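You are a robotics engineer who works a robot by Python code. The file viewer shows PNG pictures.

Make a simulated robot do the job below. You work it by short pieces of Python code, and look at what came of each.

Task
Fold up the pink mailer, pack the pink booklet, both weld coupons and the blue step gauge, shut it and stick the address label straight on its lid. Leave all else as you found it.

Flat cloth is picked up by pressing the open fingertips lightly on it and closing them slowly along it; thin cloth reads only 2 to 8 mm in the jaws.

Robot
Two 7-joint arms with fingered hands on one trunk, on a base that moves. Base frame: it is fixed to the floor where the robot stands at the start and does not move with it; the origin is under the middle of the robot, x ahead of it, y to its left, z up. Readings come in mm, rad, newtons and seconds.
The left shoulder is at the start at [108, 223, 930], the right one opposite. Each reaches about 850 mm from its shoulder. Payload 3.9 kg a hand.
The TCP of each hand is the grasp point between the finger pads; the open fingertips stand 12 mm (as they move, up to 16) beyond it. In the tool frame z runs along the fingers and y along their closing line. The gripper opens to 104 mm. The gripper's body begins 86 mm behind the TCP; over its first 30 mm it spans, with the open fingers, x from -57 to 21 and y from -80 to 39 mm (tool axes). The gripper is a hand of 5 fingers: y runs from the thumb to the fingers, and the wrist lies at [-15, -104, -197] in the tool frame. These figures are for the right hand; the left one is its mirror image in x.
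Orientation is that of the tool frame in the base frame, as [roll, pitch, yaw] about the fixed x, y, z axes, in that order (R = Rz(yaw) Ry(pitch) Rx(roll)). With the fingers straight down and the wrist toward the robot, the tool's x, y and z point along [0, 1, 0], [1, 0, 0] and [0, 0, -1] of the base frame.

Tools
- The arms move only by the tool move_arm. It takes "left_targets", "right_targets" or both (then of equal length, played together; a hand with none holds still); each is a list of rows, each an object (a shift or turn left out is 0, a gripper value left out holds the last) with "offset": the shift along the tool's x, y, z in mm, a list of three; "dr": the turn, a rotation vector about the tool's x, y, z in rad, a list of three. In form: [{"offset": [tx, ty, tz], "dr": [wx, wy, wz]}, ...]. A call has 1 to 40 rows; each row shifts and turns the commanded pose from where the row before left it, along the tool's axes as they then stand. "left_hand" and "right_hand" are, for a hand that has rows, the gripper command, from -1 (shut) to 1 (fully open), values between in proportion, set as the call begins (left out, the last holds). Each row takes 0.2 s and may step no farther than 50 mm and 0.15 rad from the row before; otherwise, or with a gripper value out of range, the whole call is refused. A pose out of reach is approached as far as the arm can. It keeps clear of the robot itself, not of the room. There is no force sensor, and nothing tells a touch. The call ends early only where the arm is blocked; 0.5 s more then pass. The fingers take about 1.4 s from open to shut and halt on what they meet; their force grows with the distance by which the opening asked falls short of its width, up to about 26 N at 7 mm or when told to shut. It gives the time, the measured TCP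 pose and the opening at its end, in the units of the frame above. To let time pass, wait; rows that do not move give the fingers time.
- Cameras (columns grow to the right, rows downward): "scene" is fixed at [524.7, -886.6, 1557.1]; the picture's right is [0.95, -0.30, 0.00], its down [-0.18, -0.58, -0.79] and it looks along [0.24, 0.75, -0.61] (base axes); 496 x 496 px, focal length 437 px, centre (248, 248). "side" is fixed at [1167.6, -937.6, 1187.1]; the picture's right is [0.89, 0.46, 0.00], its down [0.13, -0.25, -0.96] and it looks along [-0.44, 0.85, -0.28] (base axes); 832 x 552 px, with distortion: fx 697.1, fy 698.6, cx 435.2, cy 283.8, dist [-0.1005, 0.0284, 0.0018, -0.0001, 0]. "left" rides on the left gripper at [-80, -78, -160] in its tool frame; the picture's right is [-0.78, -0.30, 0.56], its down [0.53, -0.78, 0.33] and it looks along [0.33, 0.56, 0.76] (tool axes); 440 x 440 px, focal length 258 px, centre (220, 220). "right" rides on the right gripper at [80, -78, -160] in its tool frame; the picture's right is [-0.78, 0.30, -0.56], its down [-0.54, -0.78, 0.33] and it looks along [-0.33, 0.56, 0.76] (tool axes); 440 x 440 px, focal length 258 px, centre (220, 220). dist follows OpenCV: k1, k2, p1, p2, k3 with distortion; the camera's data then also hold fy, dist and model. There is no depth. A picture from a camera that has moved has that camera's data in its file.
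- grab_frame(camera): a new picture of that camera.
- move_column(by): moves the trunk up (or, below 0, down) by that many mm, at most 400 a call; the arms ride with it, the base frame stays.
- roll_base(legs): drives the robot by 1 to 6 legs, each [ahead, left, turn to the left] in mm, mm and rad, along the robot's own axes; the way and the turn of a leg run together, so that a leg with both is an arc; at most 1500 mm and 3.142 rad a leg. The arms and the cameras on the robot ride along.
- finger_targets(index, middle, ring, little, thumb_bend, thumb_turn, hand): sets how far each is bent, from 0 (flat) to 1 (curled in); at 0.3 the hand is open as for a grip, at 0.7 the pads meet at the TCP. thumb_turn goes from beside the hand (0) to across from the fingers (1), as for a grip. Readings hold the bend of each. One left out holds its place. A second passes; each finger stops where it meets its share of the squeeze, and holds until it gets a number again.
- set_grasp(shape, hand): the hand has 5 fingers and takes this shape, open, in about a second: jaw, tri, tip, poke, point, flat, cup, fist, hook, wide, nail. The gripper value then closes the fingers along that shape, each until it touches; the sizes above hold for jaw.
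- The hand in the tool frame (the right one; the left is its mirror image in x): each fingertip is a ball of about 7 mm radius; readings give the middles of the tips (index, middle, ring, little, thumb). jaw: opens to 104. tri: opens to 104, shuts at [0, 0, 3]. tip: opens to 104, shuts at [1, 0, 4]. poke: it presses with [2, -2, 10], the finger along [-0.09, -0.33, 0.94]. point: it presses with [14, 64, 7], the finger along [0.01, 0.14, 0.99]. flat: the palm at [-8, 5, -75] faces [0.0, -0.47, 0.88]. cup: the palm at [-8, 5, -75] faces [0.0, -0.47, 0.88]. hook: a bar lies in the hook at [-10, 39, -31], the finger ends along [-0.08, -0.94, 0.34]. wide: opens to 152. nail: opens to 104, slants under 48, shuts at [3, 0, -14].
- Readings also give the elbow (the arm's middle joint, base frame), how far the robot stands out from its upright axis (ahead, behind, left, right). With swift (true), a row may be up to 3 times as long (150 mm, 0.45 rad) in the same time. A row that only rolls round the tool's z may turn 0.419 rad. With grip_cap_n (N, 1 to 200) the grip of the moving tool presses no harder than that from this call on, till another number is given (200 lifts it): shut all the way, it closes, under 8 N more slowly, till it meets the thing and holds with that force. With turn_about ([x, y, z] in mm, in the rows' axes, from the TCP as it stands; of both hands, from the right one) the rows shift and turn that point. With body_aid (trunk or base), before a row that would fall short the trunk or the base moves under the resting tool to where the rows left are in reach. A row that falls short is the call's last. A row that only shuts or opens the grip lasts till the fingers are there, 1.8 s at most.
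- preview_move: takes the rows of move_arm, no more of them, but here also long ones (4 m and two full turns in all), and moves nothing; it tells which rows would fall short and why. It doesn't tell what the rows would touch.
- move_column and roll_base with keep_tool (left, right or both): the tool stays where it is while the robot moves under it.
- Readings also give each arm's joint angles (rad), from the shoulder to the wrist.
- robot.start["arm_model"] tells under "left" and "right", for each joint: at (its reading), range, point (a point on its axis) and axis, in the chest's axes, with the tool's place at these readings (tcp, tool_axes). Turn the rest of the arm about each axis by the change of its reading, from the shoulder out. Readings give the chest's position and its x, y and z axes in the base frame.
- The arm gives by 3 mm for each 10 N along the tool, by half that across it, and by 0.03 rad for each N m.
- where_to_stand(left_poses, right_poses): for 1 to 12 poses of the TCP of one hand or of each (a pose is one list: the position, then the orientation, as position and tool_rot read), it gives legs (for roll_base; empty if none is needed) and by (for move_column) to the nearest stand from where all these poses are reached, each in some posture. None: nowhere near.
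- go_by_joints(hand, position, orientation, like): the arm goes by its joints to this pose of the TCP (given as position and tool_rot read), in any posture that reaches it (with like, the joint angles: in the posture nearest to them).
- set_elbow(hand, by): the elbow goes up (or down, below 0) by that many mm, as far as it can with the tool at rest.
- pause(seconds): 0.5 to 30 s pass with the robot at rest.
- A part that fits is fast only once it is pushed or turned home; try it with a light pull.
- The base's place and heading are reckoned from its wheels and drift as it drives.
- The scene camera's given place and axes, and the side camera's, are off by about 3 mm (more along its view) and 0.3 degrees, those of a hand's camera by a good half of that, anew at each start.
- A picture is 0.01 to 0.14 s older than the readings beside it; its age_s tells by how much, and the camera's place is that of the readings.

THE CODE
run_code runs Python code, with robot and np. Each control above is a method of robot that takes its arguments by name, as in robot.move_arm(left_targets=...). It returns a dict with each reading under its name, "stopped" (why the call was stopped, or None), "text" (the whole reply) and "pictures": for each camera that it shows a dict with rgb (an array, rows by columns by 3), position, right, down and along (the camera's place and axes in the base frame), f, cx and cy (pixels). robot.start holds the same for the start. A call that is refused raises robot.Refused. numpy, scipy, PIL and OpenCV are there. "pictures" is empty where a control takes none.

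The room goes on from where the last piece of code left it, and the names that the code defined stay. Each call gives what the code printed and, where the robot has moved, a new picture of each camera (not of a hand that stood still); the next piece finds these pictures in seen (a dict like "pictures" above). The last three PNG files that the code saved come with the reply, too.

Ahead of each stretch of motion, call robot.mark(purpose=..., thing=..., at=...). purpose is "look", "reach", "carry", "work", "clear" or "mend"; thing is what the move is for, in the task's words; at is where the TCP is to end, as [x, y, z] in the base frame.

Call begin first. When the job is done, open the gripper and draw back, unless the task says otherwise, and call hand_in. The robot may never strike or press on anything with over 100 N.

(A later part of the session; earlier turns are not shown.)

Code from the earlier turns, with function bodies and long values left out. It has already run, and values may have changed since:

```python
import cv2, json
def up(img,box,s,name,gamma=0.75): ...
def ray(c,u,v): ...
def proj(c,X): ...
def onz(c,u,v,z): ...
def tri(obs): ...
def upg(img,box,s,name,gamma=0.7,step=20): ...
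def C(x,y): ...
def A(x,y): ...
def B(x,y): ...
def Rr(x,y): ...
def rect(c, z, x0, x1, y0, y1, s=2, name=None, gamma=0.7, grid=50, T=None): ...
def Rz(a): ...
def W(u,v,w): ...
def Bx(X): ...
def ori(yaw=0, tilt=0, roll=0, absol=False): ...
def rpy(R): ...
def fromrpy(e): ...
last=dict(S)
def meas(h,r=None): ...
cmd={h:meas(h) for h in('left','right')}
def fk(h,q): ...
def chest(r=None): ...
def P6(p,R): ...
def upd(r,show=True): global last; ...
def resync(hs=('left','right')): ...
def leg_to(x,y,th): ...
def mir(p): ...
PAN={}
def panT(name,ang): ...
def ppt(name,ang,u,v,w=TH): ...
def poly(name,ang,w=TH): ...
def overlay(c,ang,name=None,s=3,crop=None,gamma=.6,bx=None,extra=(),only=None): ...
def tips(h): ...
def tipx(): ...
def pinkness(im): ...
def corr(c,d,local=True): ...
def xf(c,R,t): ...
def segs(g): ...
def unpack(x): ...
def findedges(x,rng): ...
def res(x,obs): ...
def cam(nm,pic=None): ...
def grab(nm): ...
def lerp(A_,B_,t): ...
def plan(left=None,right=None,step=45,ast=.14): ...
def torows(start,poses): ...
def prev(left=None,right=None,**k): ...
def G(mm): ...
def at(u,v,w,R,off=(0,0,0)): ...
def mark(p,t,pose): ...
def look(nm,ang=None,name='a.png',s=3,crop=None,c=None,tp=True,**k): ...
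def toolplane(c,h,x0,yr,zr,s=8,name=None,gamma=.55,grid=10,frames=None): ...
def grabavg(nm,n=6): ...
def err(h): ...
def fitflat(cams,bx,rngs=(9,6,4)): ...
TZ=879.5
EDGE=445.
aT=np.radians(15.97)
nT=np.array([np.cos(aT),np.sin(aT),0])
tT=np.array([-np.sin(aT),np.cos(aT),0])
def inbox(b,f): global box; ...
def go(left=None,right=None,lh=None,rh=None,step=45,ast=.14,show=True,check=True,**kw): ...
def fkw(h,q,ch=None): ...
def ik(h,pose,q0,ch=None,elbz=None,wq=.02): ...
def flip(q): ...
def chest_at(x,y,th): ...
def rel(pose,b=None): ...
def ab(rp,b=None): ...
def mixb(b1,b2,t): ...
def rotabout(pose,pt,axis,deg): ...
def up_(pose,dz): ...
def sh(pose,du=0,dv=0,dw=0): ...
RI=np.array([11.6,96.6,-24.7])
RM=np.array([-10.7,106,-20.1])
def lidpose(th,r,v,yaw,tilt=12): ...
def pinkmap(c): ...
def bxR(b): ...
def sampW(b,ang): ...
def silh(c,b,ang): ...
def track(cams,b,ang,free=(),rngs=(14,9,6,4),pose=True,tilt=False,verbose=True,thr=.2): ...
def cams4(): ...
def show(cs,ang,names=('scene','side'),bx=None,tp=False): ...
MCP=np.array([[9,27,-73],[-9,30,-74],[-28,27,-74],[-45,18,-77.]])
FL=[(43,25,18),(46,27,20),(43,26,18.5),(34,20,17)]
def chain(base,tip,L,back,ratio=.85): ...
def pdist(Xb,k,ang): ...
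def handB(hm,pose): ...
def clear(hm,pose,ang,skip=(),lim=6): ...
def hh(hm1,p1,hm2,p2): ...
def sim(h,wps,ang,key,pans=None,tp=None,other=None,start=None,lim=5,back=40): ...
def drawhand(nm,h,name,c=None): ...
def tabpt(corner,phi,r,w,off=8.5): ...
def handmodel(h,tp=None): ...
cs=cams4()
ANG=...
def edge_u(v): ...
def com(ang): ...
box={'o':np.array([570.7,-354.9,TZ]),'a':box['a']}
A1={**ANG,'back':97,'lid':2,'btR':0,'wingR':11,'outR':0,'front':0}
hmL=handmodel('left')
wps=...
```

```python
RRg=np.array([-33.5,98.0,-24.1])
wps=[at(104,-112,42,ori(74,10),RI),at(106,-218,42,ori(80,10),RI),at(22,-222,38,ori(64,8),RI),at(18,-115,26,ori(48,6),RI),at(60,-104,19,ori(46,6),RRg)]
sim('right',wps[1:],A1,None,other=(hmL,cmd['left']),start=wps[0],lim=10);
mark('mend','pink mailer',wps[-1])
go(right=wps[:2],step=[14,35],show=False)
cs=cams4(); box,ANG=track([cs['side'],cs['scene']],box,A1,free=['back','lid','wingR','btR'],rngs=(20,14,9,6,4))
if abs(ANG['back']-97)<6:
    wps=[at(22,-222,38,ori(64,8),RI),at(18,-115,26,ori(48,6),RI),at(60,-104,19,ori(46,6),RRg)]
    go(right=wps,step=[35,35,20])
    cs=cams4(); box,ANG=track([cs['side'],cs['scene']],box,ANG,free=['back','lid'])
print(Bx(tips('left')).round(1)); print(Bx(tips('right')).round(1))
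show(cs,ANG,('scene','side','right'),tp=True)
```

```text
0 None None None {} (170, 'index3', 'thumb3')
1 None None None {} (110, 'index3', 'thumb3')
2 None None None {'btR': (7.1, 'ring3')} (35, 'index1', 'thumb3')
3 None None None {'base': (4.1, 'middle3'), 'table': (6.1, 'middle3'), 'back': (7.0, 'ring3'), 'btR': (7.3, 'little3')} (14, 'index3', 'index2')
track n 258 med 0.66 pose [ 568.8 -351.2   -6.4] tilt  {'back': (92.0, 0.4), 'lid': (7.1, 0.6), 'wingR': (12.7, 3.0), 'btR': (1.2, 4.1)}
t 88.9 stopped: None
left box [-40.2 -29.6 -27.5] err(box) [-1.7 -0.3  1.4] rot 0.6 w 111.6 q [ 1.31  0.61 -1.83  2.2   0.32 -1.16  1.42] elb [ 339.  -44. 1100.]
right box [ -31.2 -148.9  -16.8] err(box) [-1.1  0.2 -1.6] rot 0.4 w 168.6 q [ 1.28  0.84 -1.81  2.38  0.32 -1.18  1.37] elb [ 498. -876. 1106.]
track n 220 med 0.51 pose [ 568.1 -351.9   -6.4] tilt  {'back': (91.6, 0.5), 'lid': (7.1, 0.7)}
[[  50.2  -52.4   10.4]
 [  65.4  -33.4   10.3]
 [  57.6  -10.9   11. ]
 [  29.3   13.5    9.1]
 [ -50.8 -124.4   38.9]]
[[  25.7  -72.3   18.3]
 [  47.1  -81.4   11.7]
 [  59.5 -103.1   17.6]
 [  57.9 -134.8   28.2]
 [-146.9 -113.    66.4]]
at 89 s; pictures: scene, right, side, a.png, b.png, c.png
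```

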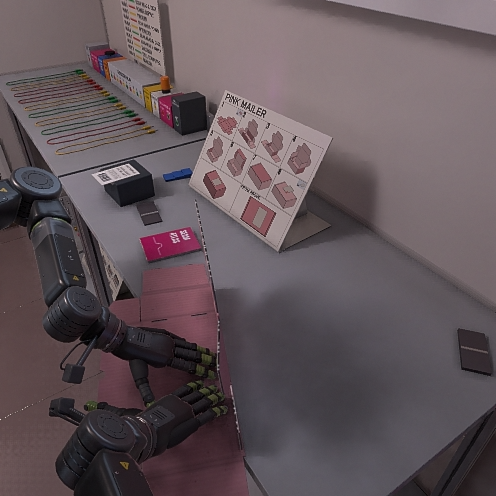

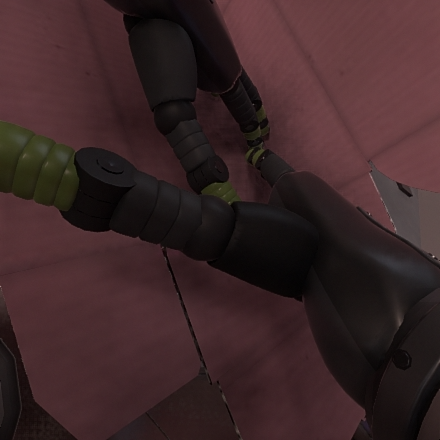

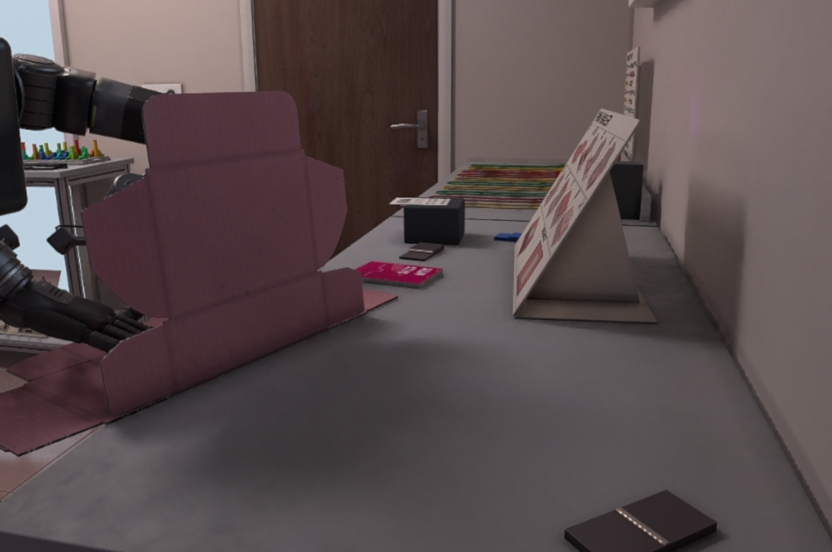

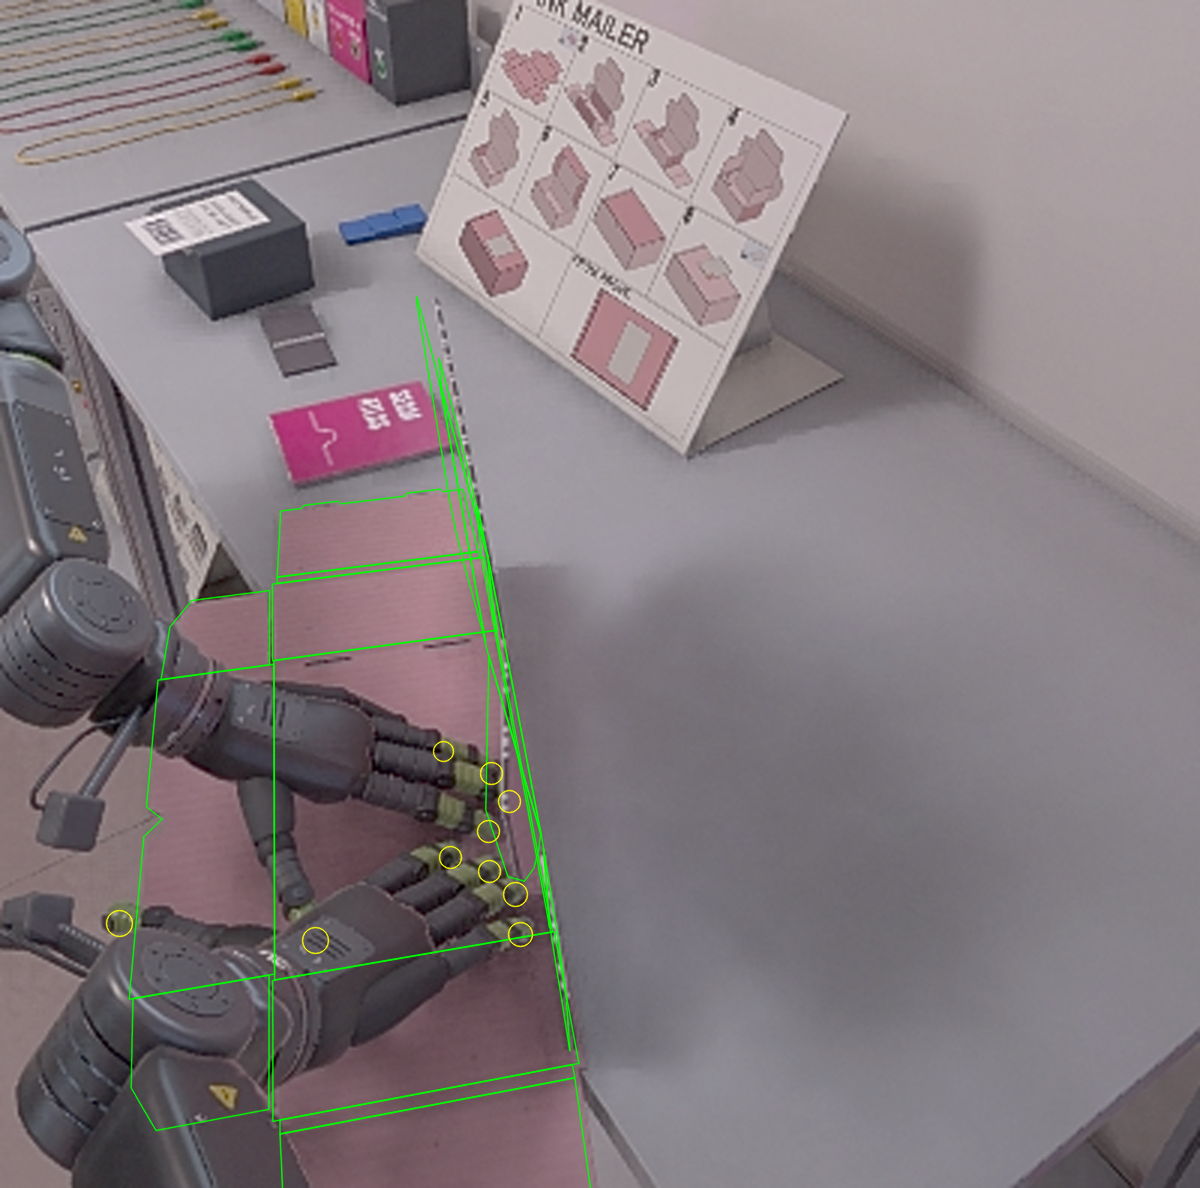

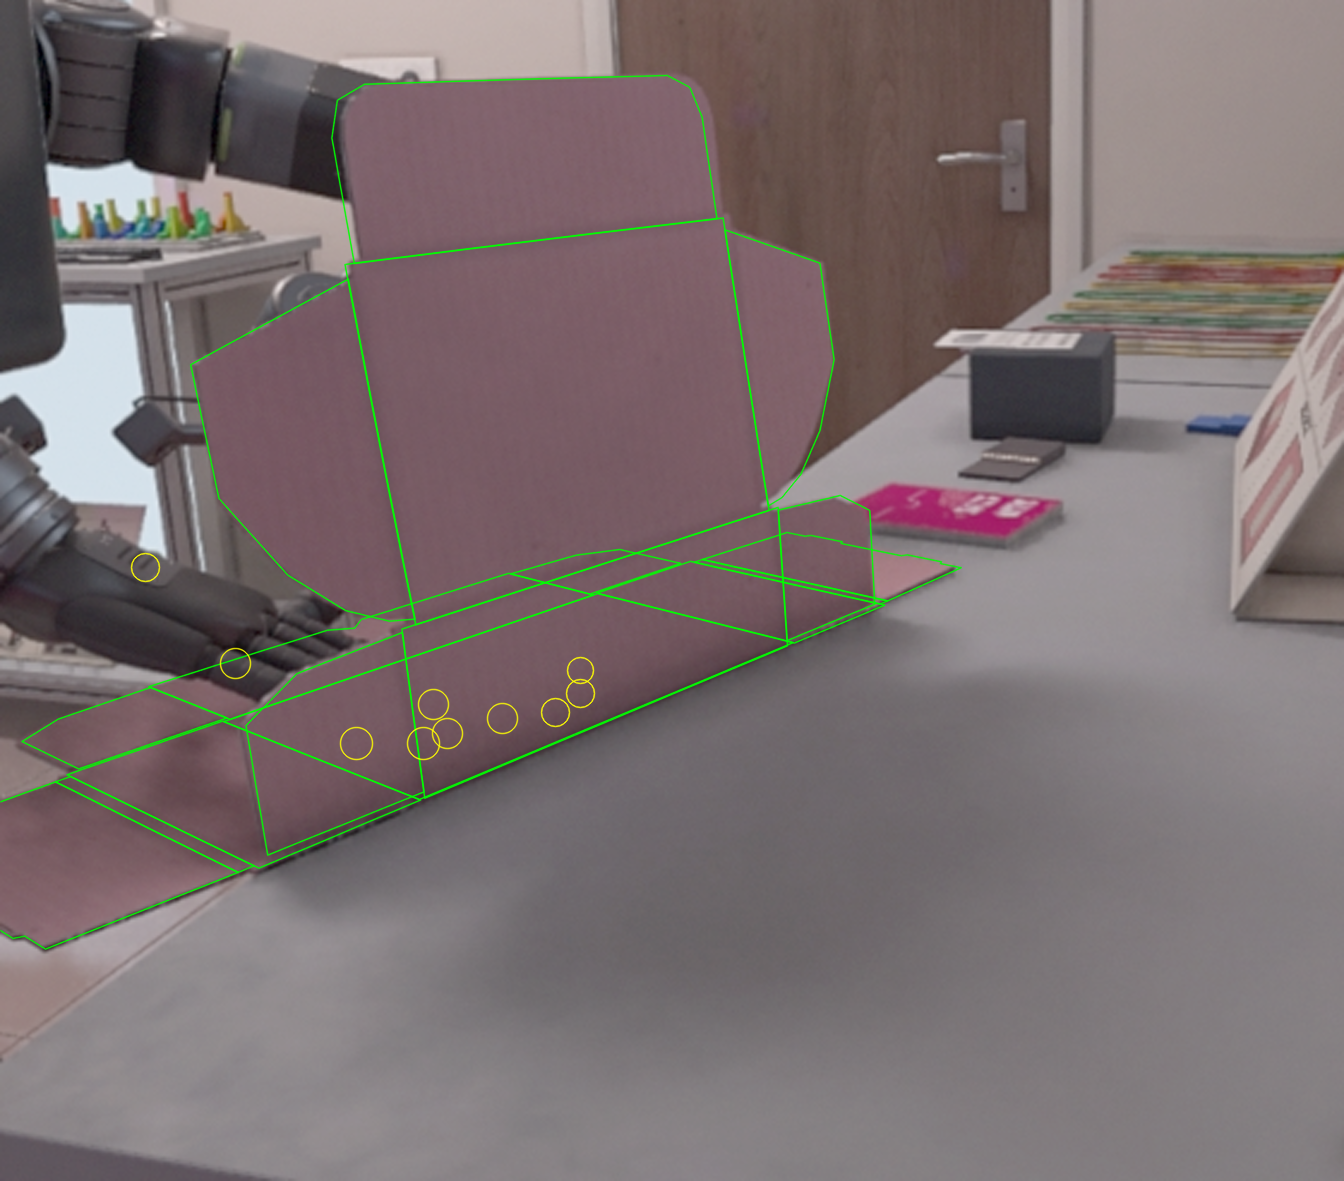

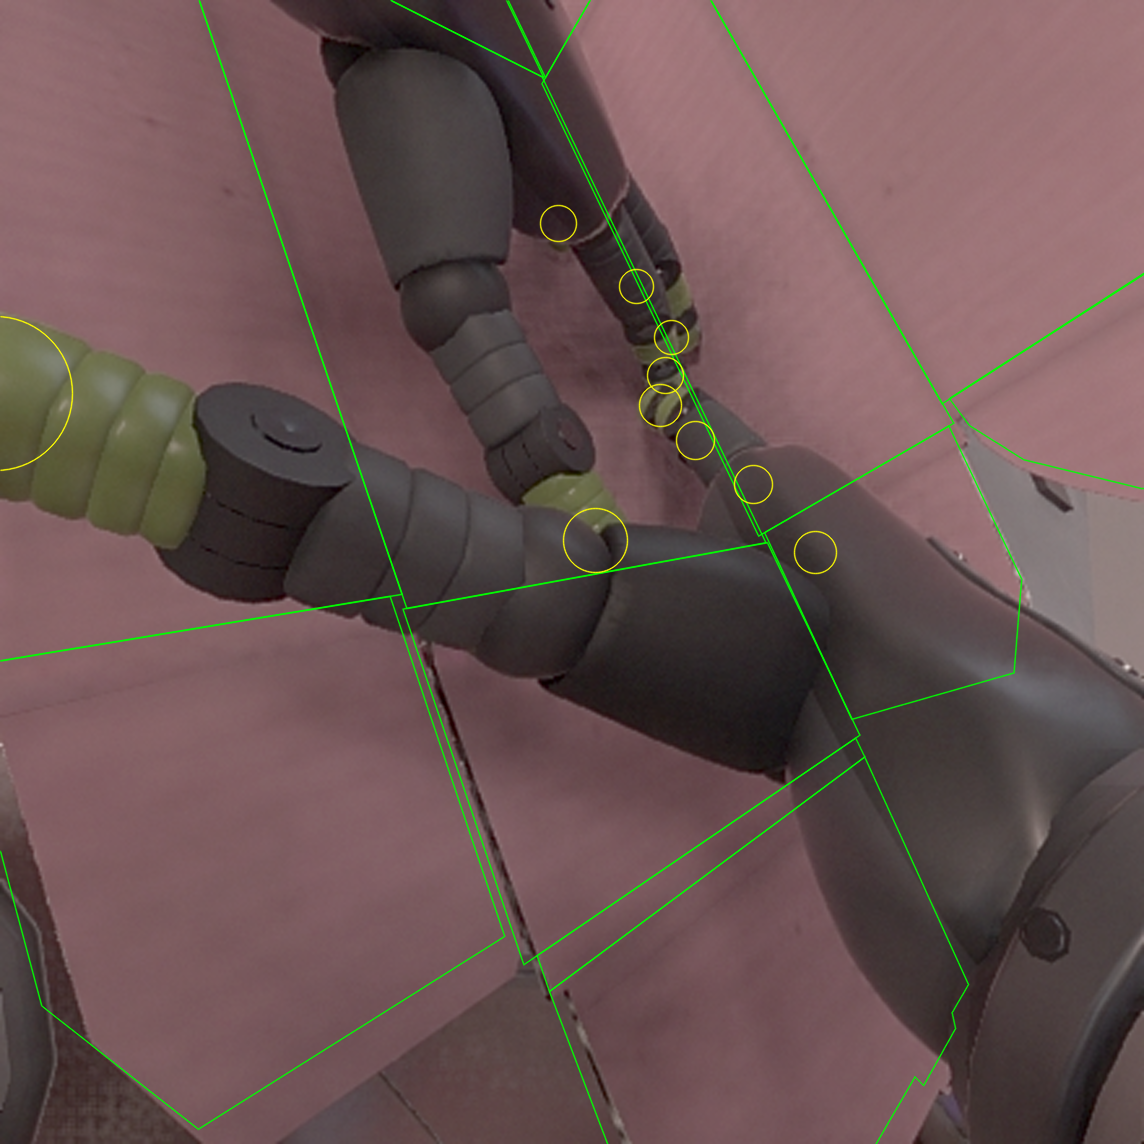

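```python
_pm=pinkmap
def pinkmap(c):
    pk,lu,f=_pm(c); bad=cv2.dilate(((f[...,2]-f[...,1])/(lu+8)>.32).astype(np.uint8)&(pk>.6).astype(np.uint8),np.ones((7,7),np.uint8))>0
    lu=lu.copy(); lu[bad]=0; pk=pk.copy(); pk[bad]=.2; return pk,lu,f
box={'o':np.array([570.7,-354.9,TZ]),'a':np.radians(-6.1)}
box,ANG=track([cs['side'],cs['scene']],box,{**A1,'back':95,'lid':3},free=['back','lid','tuck'],rngs=(6,4))
tl,tr=Bx(tips('left')),Bx(tips('right')); print(tl[1],tr[2])
hl=rel(sh(cmd['left'],68.6-tl[1][0],0,.5)); hr=rel(sh(cmd['right'],68.2-tr[2][0],0,-1.5))
b1=dict(box); b2={'o':nT*(EDGE+77.5-33)+tT*(-530)+[0,0,TZ],'a':aT}
mark('mend','pink mailer',ab(hr,b2))
go([ab(hl)]+[ab(hl,mixb(b1,b2,t)) for t in(.25,.5,.75,1)],[ab(hr)]+[ab(hr,mixb(b1,b2,t)) for t in(.25,.5,.75,1)],step=[6,10,10,10,10],ast=.05)
cs=cams4(); print(b2); box,ANG=track([cs['side'],cs['scene']],b2,ANG,free=['back','lid'],rngs=(25,14,9,6,4))
print([ (v,round(edge_u(v))) for v in(-280,0,280)])
show(cs,ANG,('scene','side'),tp=True)
```

```text
track n 225 med 0.41 pose [ 567.9 -353.9   -6.5] tilt  {'back': (91.5, 0.5), 'lid': (5.1, 0.7), 'tuck': (6.0, 1.6)}
[ 65.44275721 -31.34262787  10.34128095] [  59.64104574 -101.01543533   17.59986588]
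t 92.2 stopped: None
left box [ 28.  -53.6 -27. ] err(box) [-0.7 -0.4  1.4] rot 1.2 w 110.9 q [ 1.25  0.32 -1.72  1.93  0.37 -1.48  1.65] elb [ 392. -120. 1074.]
right box [  84.8 -160.3  -17.6] err(box) [-2.6 -1.9 -0.9] rot 0.2 w 168.6 q [ 1.63  0.91 -2.07  1.94  1.03 -0.41  0.5 ] elb [ 497. -892. 1183.]
{'o': array([ 616.42920334, -374.86702612,  879.5       ]), 'a': np.float64(0.27872908154349446)}
track n 109 med 0.35 pose [ 620.8 -365.4   10.4] tilt  {'back': (73.5, 1.0), 'lid': (19.0, 1.6)}
[(-280, -24), (0, -52), (280, -79)]
at 93 s; pictures: scene, right, left, side, a.png, b.png
```

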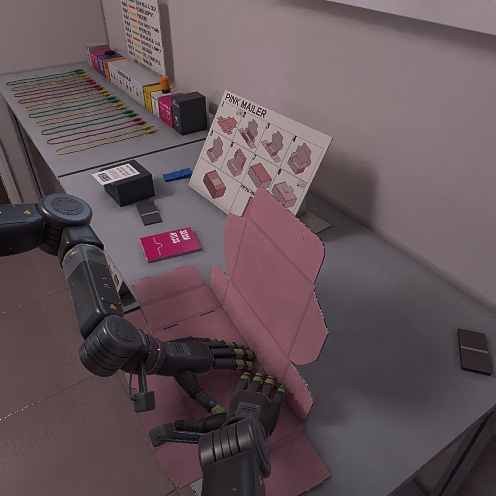

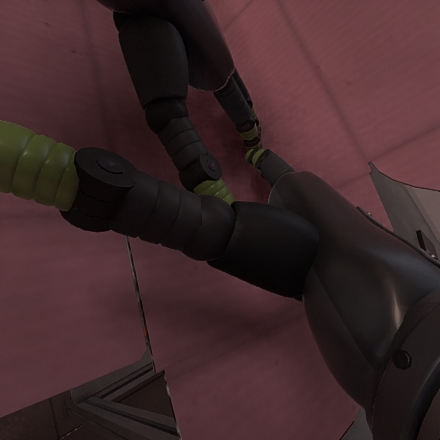

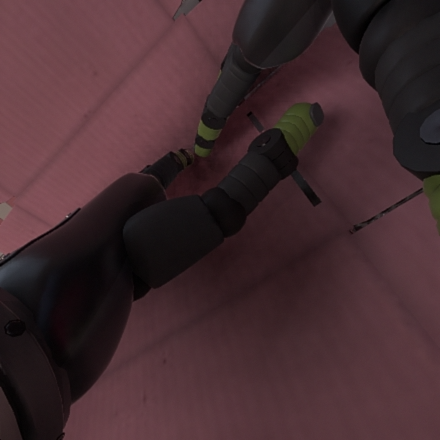

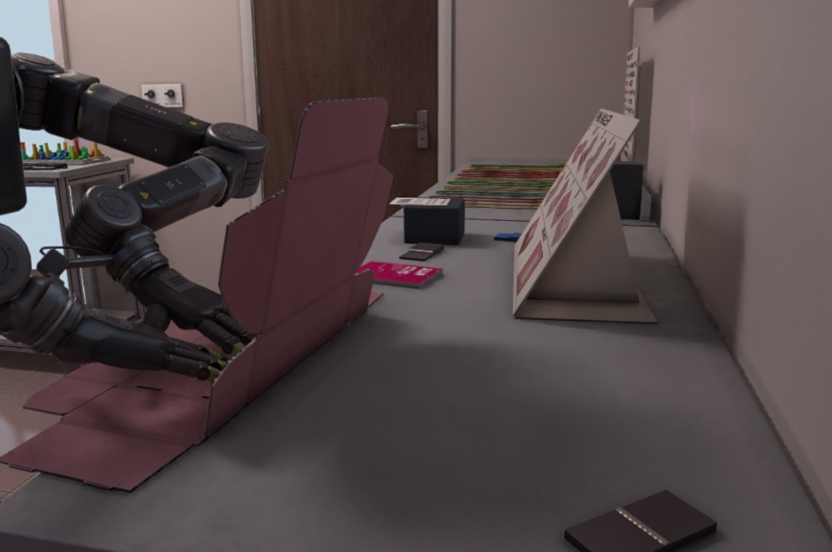

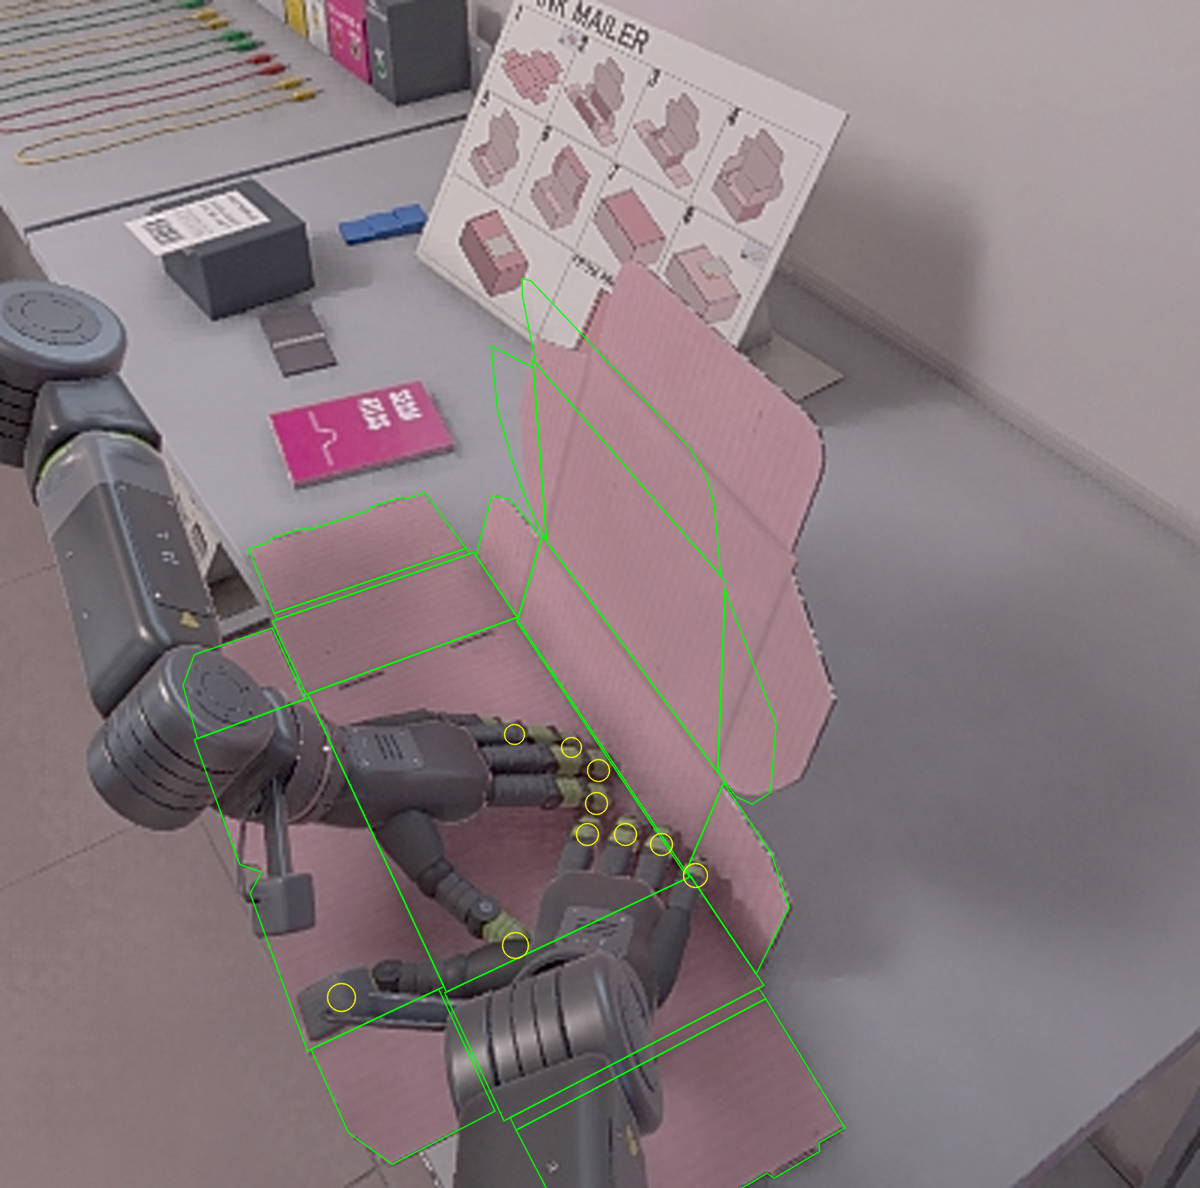

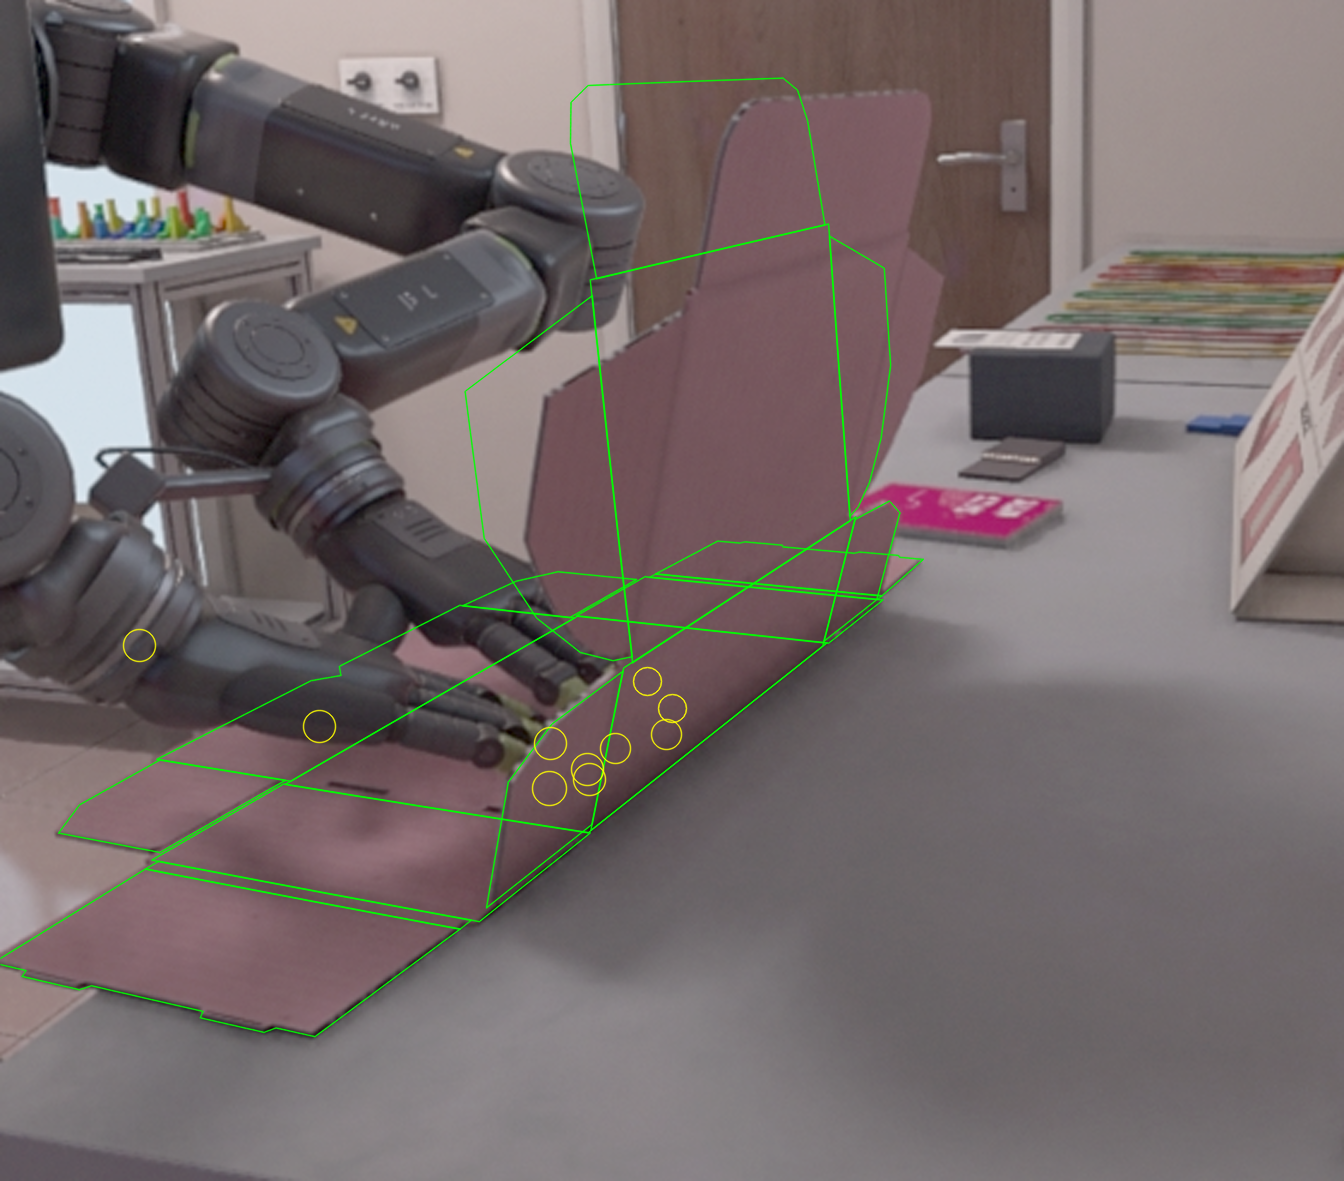

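```python
box,ANG=track([cs['side'],cs['scene']],box,{**ANG,'back':73,'lid':1,'tuck':0},free=['back','lid'],rngs=(14,9,6,4))
print([ (v,round(edge_u(v))) for v in(-280,0,280)]); print(Bx(tips('left')).round(1))
SPANL=np.array([[-10.6,93.1,-20.0],[11.7,105.7,-19.3],[30.9,95.7,-21.3],[47.1,64.7,-25.1],[0,-59.4,2.1]])
hmS=handmodel('left',SPANL)
for yaw in(-72,-78,-84):
  for u in(34,40,46):
    po=at(u,-28,9,ori(yaw,-8),SPANL[1]); print(yaw,u,clear(hmS,po,{'back':90,'lid':2,'front':131},lim=8,skip=('base','outL')),Bx(po[0]+po[1]@SPANL[4]).round())
```

```text
track n 175 med 0.4 pose [ 620.8 -366.4   10.4] tilt  {'back': (75.3, 0.5), 'lid': (0.7, 0.7)}
[(-280, -24), (0, -51), (280, -79)]
[[  51.   -51.9    8.2]
 [  64.2  -29.5    7.7]
 [  56.2   -8.7   11.6]
 [  28.1   17.2   12.4]
 [ -40.9 -133.4   39.8]]
-72 34 {'front': (-8.1, 'thumb1'), 'ftL': (2.7, 'thumb2'), 'table': (1.8, 'thumb3')} [-29. 127.  11.]
-72 40 {'front': (-2.5, 'thumb1'), 'back': (7.9, 'little3'), 'ftL': (6.3, 'thumb2'), 'table': (1.8, 'thumb3')} [-23. 127.  11.]
-72 46 {'front': (3.4, 'thumb1'), 'back': (1.9, 'little3'), 'table': (1.8, 'thumb3')} [-17. 127.  11.]
-78 34 {'front': (4.9, 'thumb1'), 'table': (1.8, 'thumb3')} [-12. 132.  11.]
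-78 40 {'back': (2.9, 'little3'), 'lid': (6.7, 'palm'), 'table': (1.8, 'thumb3')} [ -6. 132.  11.]
-78 46 {'back': (-3.1, 'little3'), 'lid': (0.7, 'palm'), 'table': (1.8, 'thumb3')} [ -0. 132.  11.]
-84 34 {'back': (4.0, 'little2'), 'lid': (3.7, 'palm'), 'wingL': (4.0, 'wrist'), 'table': (1.8, 'thumb3')} [  5. 136.  11.]
-84 40 {'back': (-2.0, 'little2'), 'lid': (-2.3, 'palm'), 'wingL': (-2.0, 'wrist'), 'table': (1.8, 'thumb3')} [ 11. 136.  11.]
-84 46 {'back': (-8.0, 'little2'), 'lid': (-8.2, 'palm'), 'wingL': (-8.0, 'wrist'), 'table': (1.8, 'thumb3')} [ 17. 136.  11.]
at 93 s; pictures: none, as the robot has not moved
```

```python
A1={**ANG,'back':95,'lid':3}
holdS=at(35,-28,4.5,ori(-83,-8),SPANL[1])
l1=at(40,-20,70,ori(-55,2),SPANL[1]); print(Bx(l1[0]))
l0=lerp(cmd['left'],l1,.3); l0=sh(l0,-6,0,0)
r0=sh(cmd['right'],-22,-22,6); r1=at(20,-222,28,ori(66,10),RI)
print(sim('left',[l0,l1],A1,None,lim=4)); sim('right',[r0,r1],A1,None,lim=4,other=(handmodel('left'),l0))
mark('reach','pink mailer',holdS)
go([l0,l1],[r0,r1],step=[15,35],show=False)
upd(robot.finger_targets(hand='left',thumb_bend=.3,thumb_turn=1),False)
l2=up_(holdS,32); r2=at(104,-222,22,ori(88,12),RI)
go([l2],[r2],step=12)
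print(last['left_fingertips'],last['left_bend'])
cs=cams4(); box,ANG=track([cs['side'],cs['scene']],box,A1,free=['back','lid'],rngs=(14,9,6,4))
show(cs,ANG,('scene',),tp=True)
```

```text
[-29.78783758  59.26903363  47.02288024]
0 None None None {'base': (-0.4, 'middle3'), 'back': (3.2, 'middle3'), 'table': (1.6, 'middle3')} 
1 None None None {'back': (3.6, 'ring3')} 
{'back': 95, 'wingR': 11, 'lid': 3, 'front': 0, 'btR': 0, 'outR': 0, 'tuck': 0}
0 None None None {'back': (2.6, 'ring3'), 'btR': (-1.2, 'little3')} (41, 'index3', 'index3')
1 None None None {} (135, 'index3', 'thumb3')
t 99.2 stopped: None
left box [10.7 78.3 30.7] err(box) [ 0.4  1.2 -1.4] rot 0.1 w 139.5 q [ 1.59  0.59 -1.73  1.5   1.9  -1.   -0.72] elb [ 356.  -44. 1170.]
right box [ 112.8 -311.   -24.1] err(box) [ 0.3  0.7 -1.9] rot 0.4 w 168.6 q [ 1.34  0.65 -1.57  0.58  2.47 -1.38 -1.76] elb [ 530. -821. 1105.]
[[-10.9, 94.3, -21.2], [10.6, 106.2, -18.7], [31.2, 94.5, -21.7], [56.3, 67.5, -28.3], [-0.2, -58.4, 2.5]] [0.03, 0.0, 0.02, 0.11, 0.32, 1.0]
track n 105 med 0.55 pose [ 620.9 -365.7   10.5] tilt  {'back': (76.8, 1.3), 'lid': (22.9, 1.8)}
at 99 s; pictures: scene, right, left, side, a.png
```

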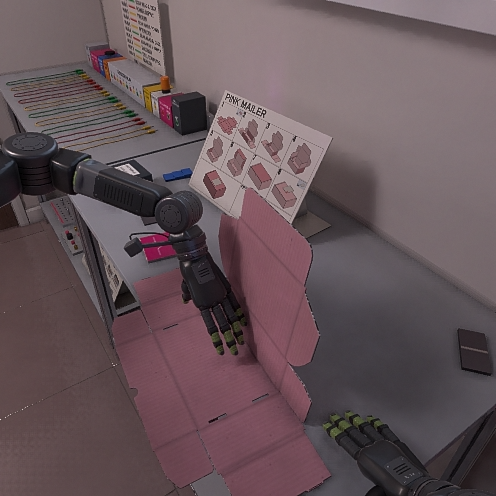

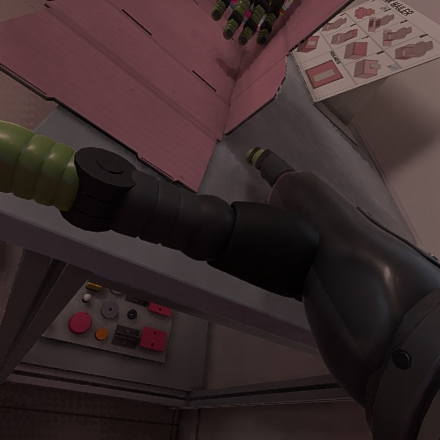

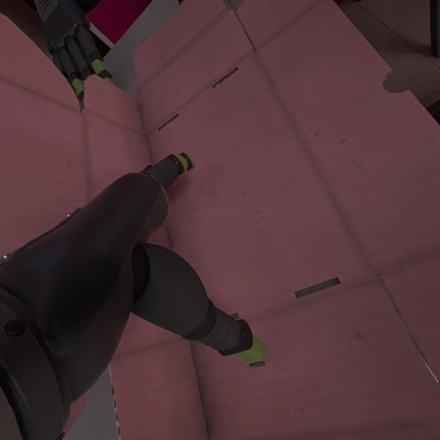

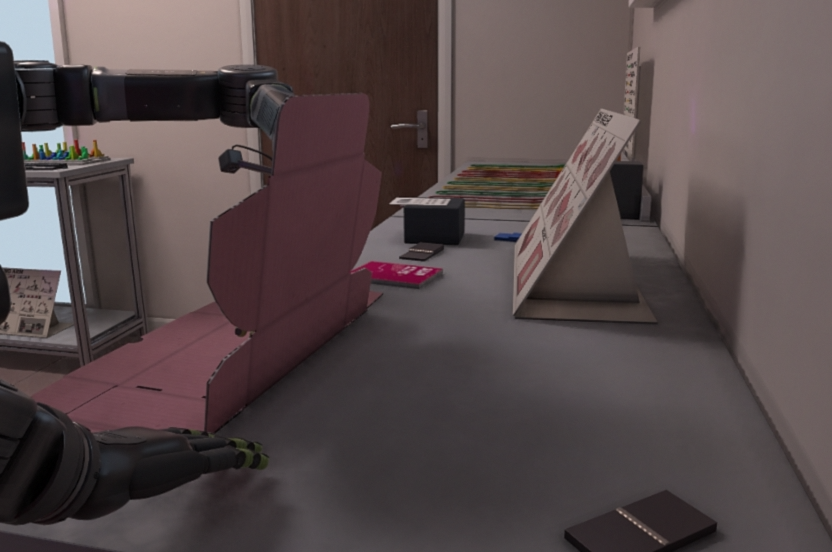

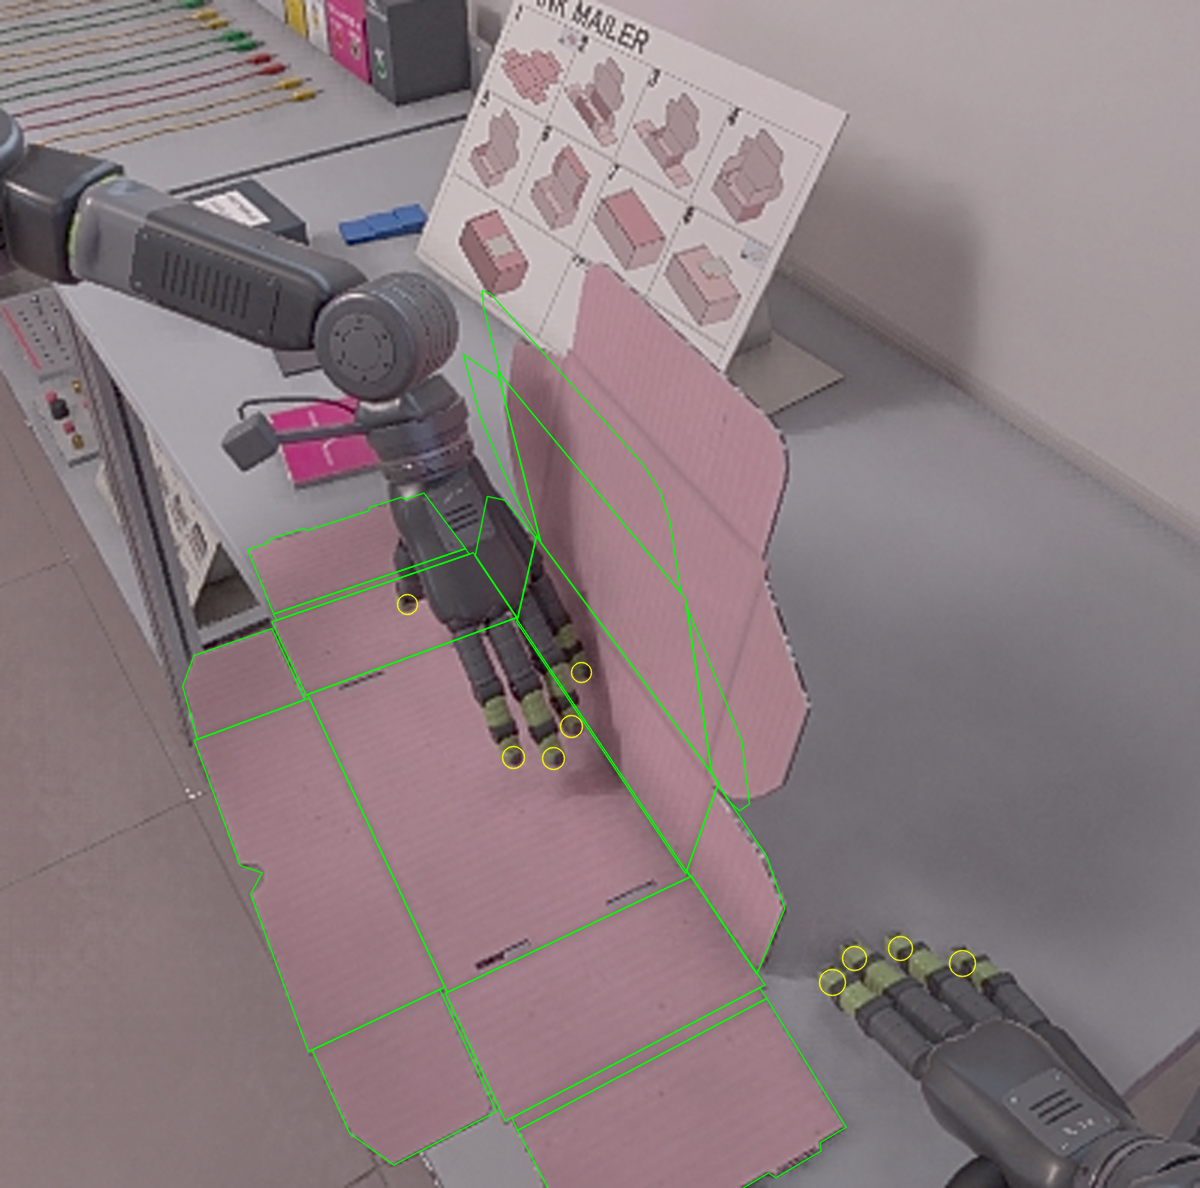

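```python
def score(cams,b,ang):
    s=0
    for c in cams:
        pk,lu,f=pinkmap(c); m=silh(c,b,ang)>0; ok=lu>52
        s+=((pk>.22)&m&ok).sum()-((pk<.15)&m&ok&(lu>75)).sum()*1.5
    return s
def guess(cams,b,ang,key,vals):
    sc_=[score(cams,b,{**ang,key:v}) for v in vals]; return {**ang,key:float(vals[int(np.argmax(sc_))])}
def fx(cs): return [cs['side'],cs['scene']]
A_=guess(fx(cs),box,{**ANG,'lid':2},'back',np.arange(66,104,3)); box,ANG=track(fx(cs),box,A_,free=['back','lid'],rngs=(9,6,4))
resync(); SPANL=np.array(last['left_fingertips'])
holdS=at(29,-28,5.0,ori(-83,-8),SPANL[1])
wps=[at(*tabpt('bR',-12,64,14),ori(92,12),RI)]+[at(*tabpt('bR',p,r,14,o),ori(y,12),RI) for p,r,y,o in[(0,62,92,10),(25,61,92,9.5),(50,62,88,9)]]
sim('right',wps,ANG,'btR',other=(handmodel('left'),holdS),lim=3)
mark('reach','pink mailer',holdS)
go([up_(holdS,10),holdS],[lerp(cmd['right'],wps[0],.7),wps[0]],step=[20,5])
print(Bx(tips('left')).round(1))
mark('work','pink mailer',wps[-1])
go(right=wps[1:],step=12)
cs=cams4(); A_=guess(fx(cs),box,{**ANG,'btR':45},'back',np.arange(66,110,3)); box,ANG=track(fx(cs),box,A_,free=['back','lid','btR'],rngs=(9,6,4))
show(cs,ANG,('scene','side','right'),tp=True)
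```

```text
track n 187 med 0.47 pose [ 620.7 -366.7   10.6] tilt  {'back': (79.4, 0.5), 'lid': (1.2, 0.7)}
0 btR 0 (np.float64(7.7), 'btR', 'index2') {'table': (1.6, 'middle3')} (151, 'index3', 'middle3')
1 btR 3.0 (np.float64(0.3), 'btR', 'index2') {'table': (1.6, 'middle3')} (148, 'middle3', 'middle3')
2 btR 26.5 (np.float64(0.4), 'btR', 'index3') {'table': (1.6, 'middle3'), 'outR': (-0.1, 'middle3')} (134, 'middle3', 'middle3')
3 btR 51.0 (np.float64(0.4), 'btR', 'index3') {'outR': (-0.4, 'middle3'), 'table': (1.6, 'middle3')} (116, 'middle3', 'middle3')
t 100.7 stopped: None
left box [ 7.4 77.9  3.1] err(box) [2.1 0.2 1.8] rot 0.2 w 140.4 q [ 1.53  0.59 -1.73  1.5   1.86 -0.96 -0.73] elb [ 357.  -41. 1155.]
right box [ 114.3 -266.   -29.5] err(box) [0.5 0.7 0.7] rot 0.4 w 168.6 q [ 1.33  0.56 -1.55  0.56  2.43 -1.39 -1.77] elb [ 537. -795. 1100.]
[[  8.  -19.1  11. ]
 [ 31.6 -29.6   9.2]
 [ 49.9 -14.3  11.5]
 [ 71.7  14.3  21.8]
 [ -0.4 136.8  10.2]]
t 102.6 stopped: None
left box [ 6.7 76.6  3.8] err(box) [ 1.3 -1.1  2.5] rot 0.6 w 140.3 q [ 1.54  0.59 -1.75  1.5   1.88 -0.94 -0.74] elb [ 357.  -41. 1160.]
right box [  44.6 -253.7  -30. ] err(box) [ 0.3 -0.3  0.2] rot 0.3 w 169.5 q [ 1.31  0.89 -1.6   1.22  2.4  -1.05 -1.54] elb [ 493. -890. 1118.]
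track n 178 med 0.44 pose [ 618.4 -364.6    8.7] tilt  {'back': (84.9, 0.5), 'lid': (0.4, 0.7), 'btR': (35.6, 1.5)}
at 103 s; pictures: scene, right, left, side, a.png, b.png, c.png
```

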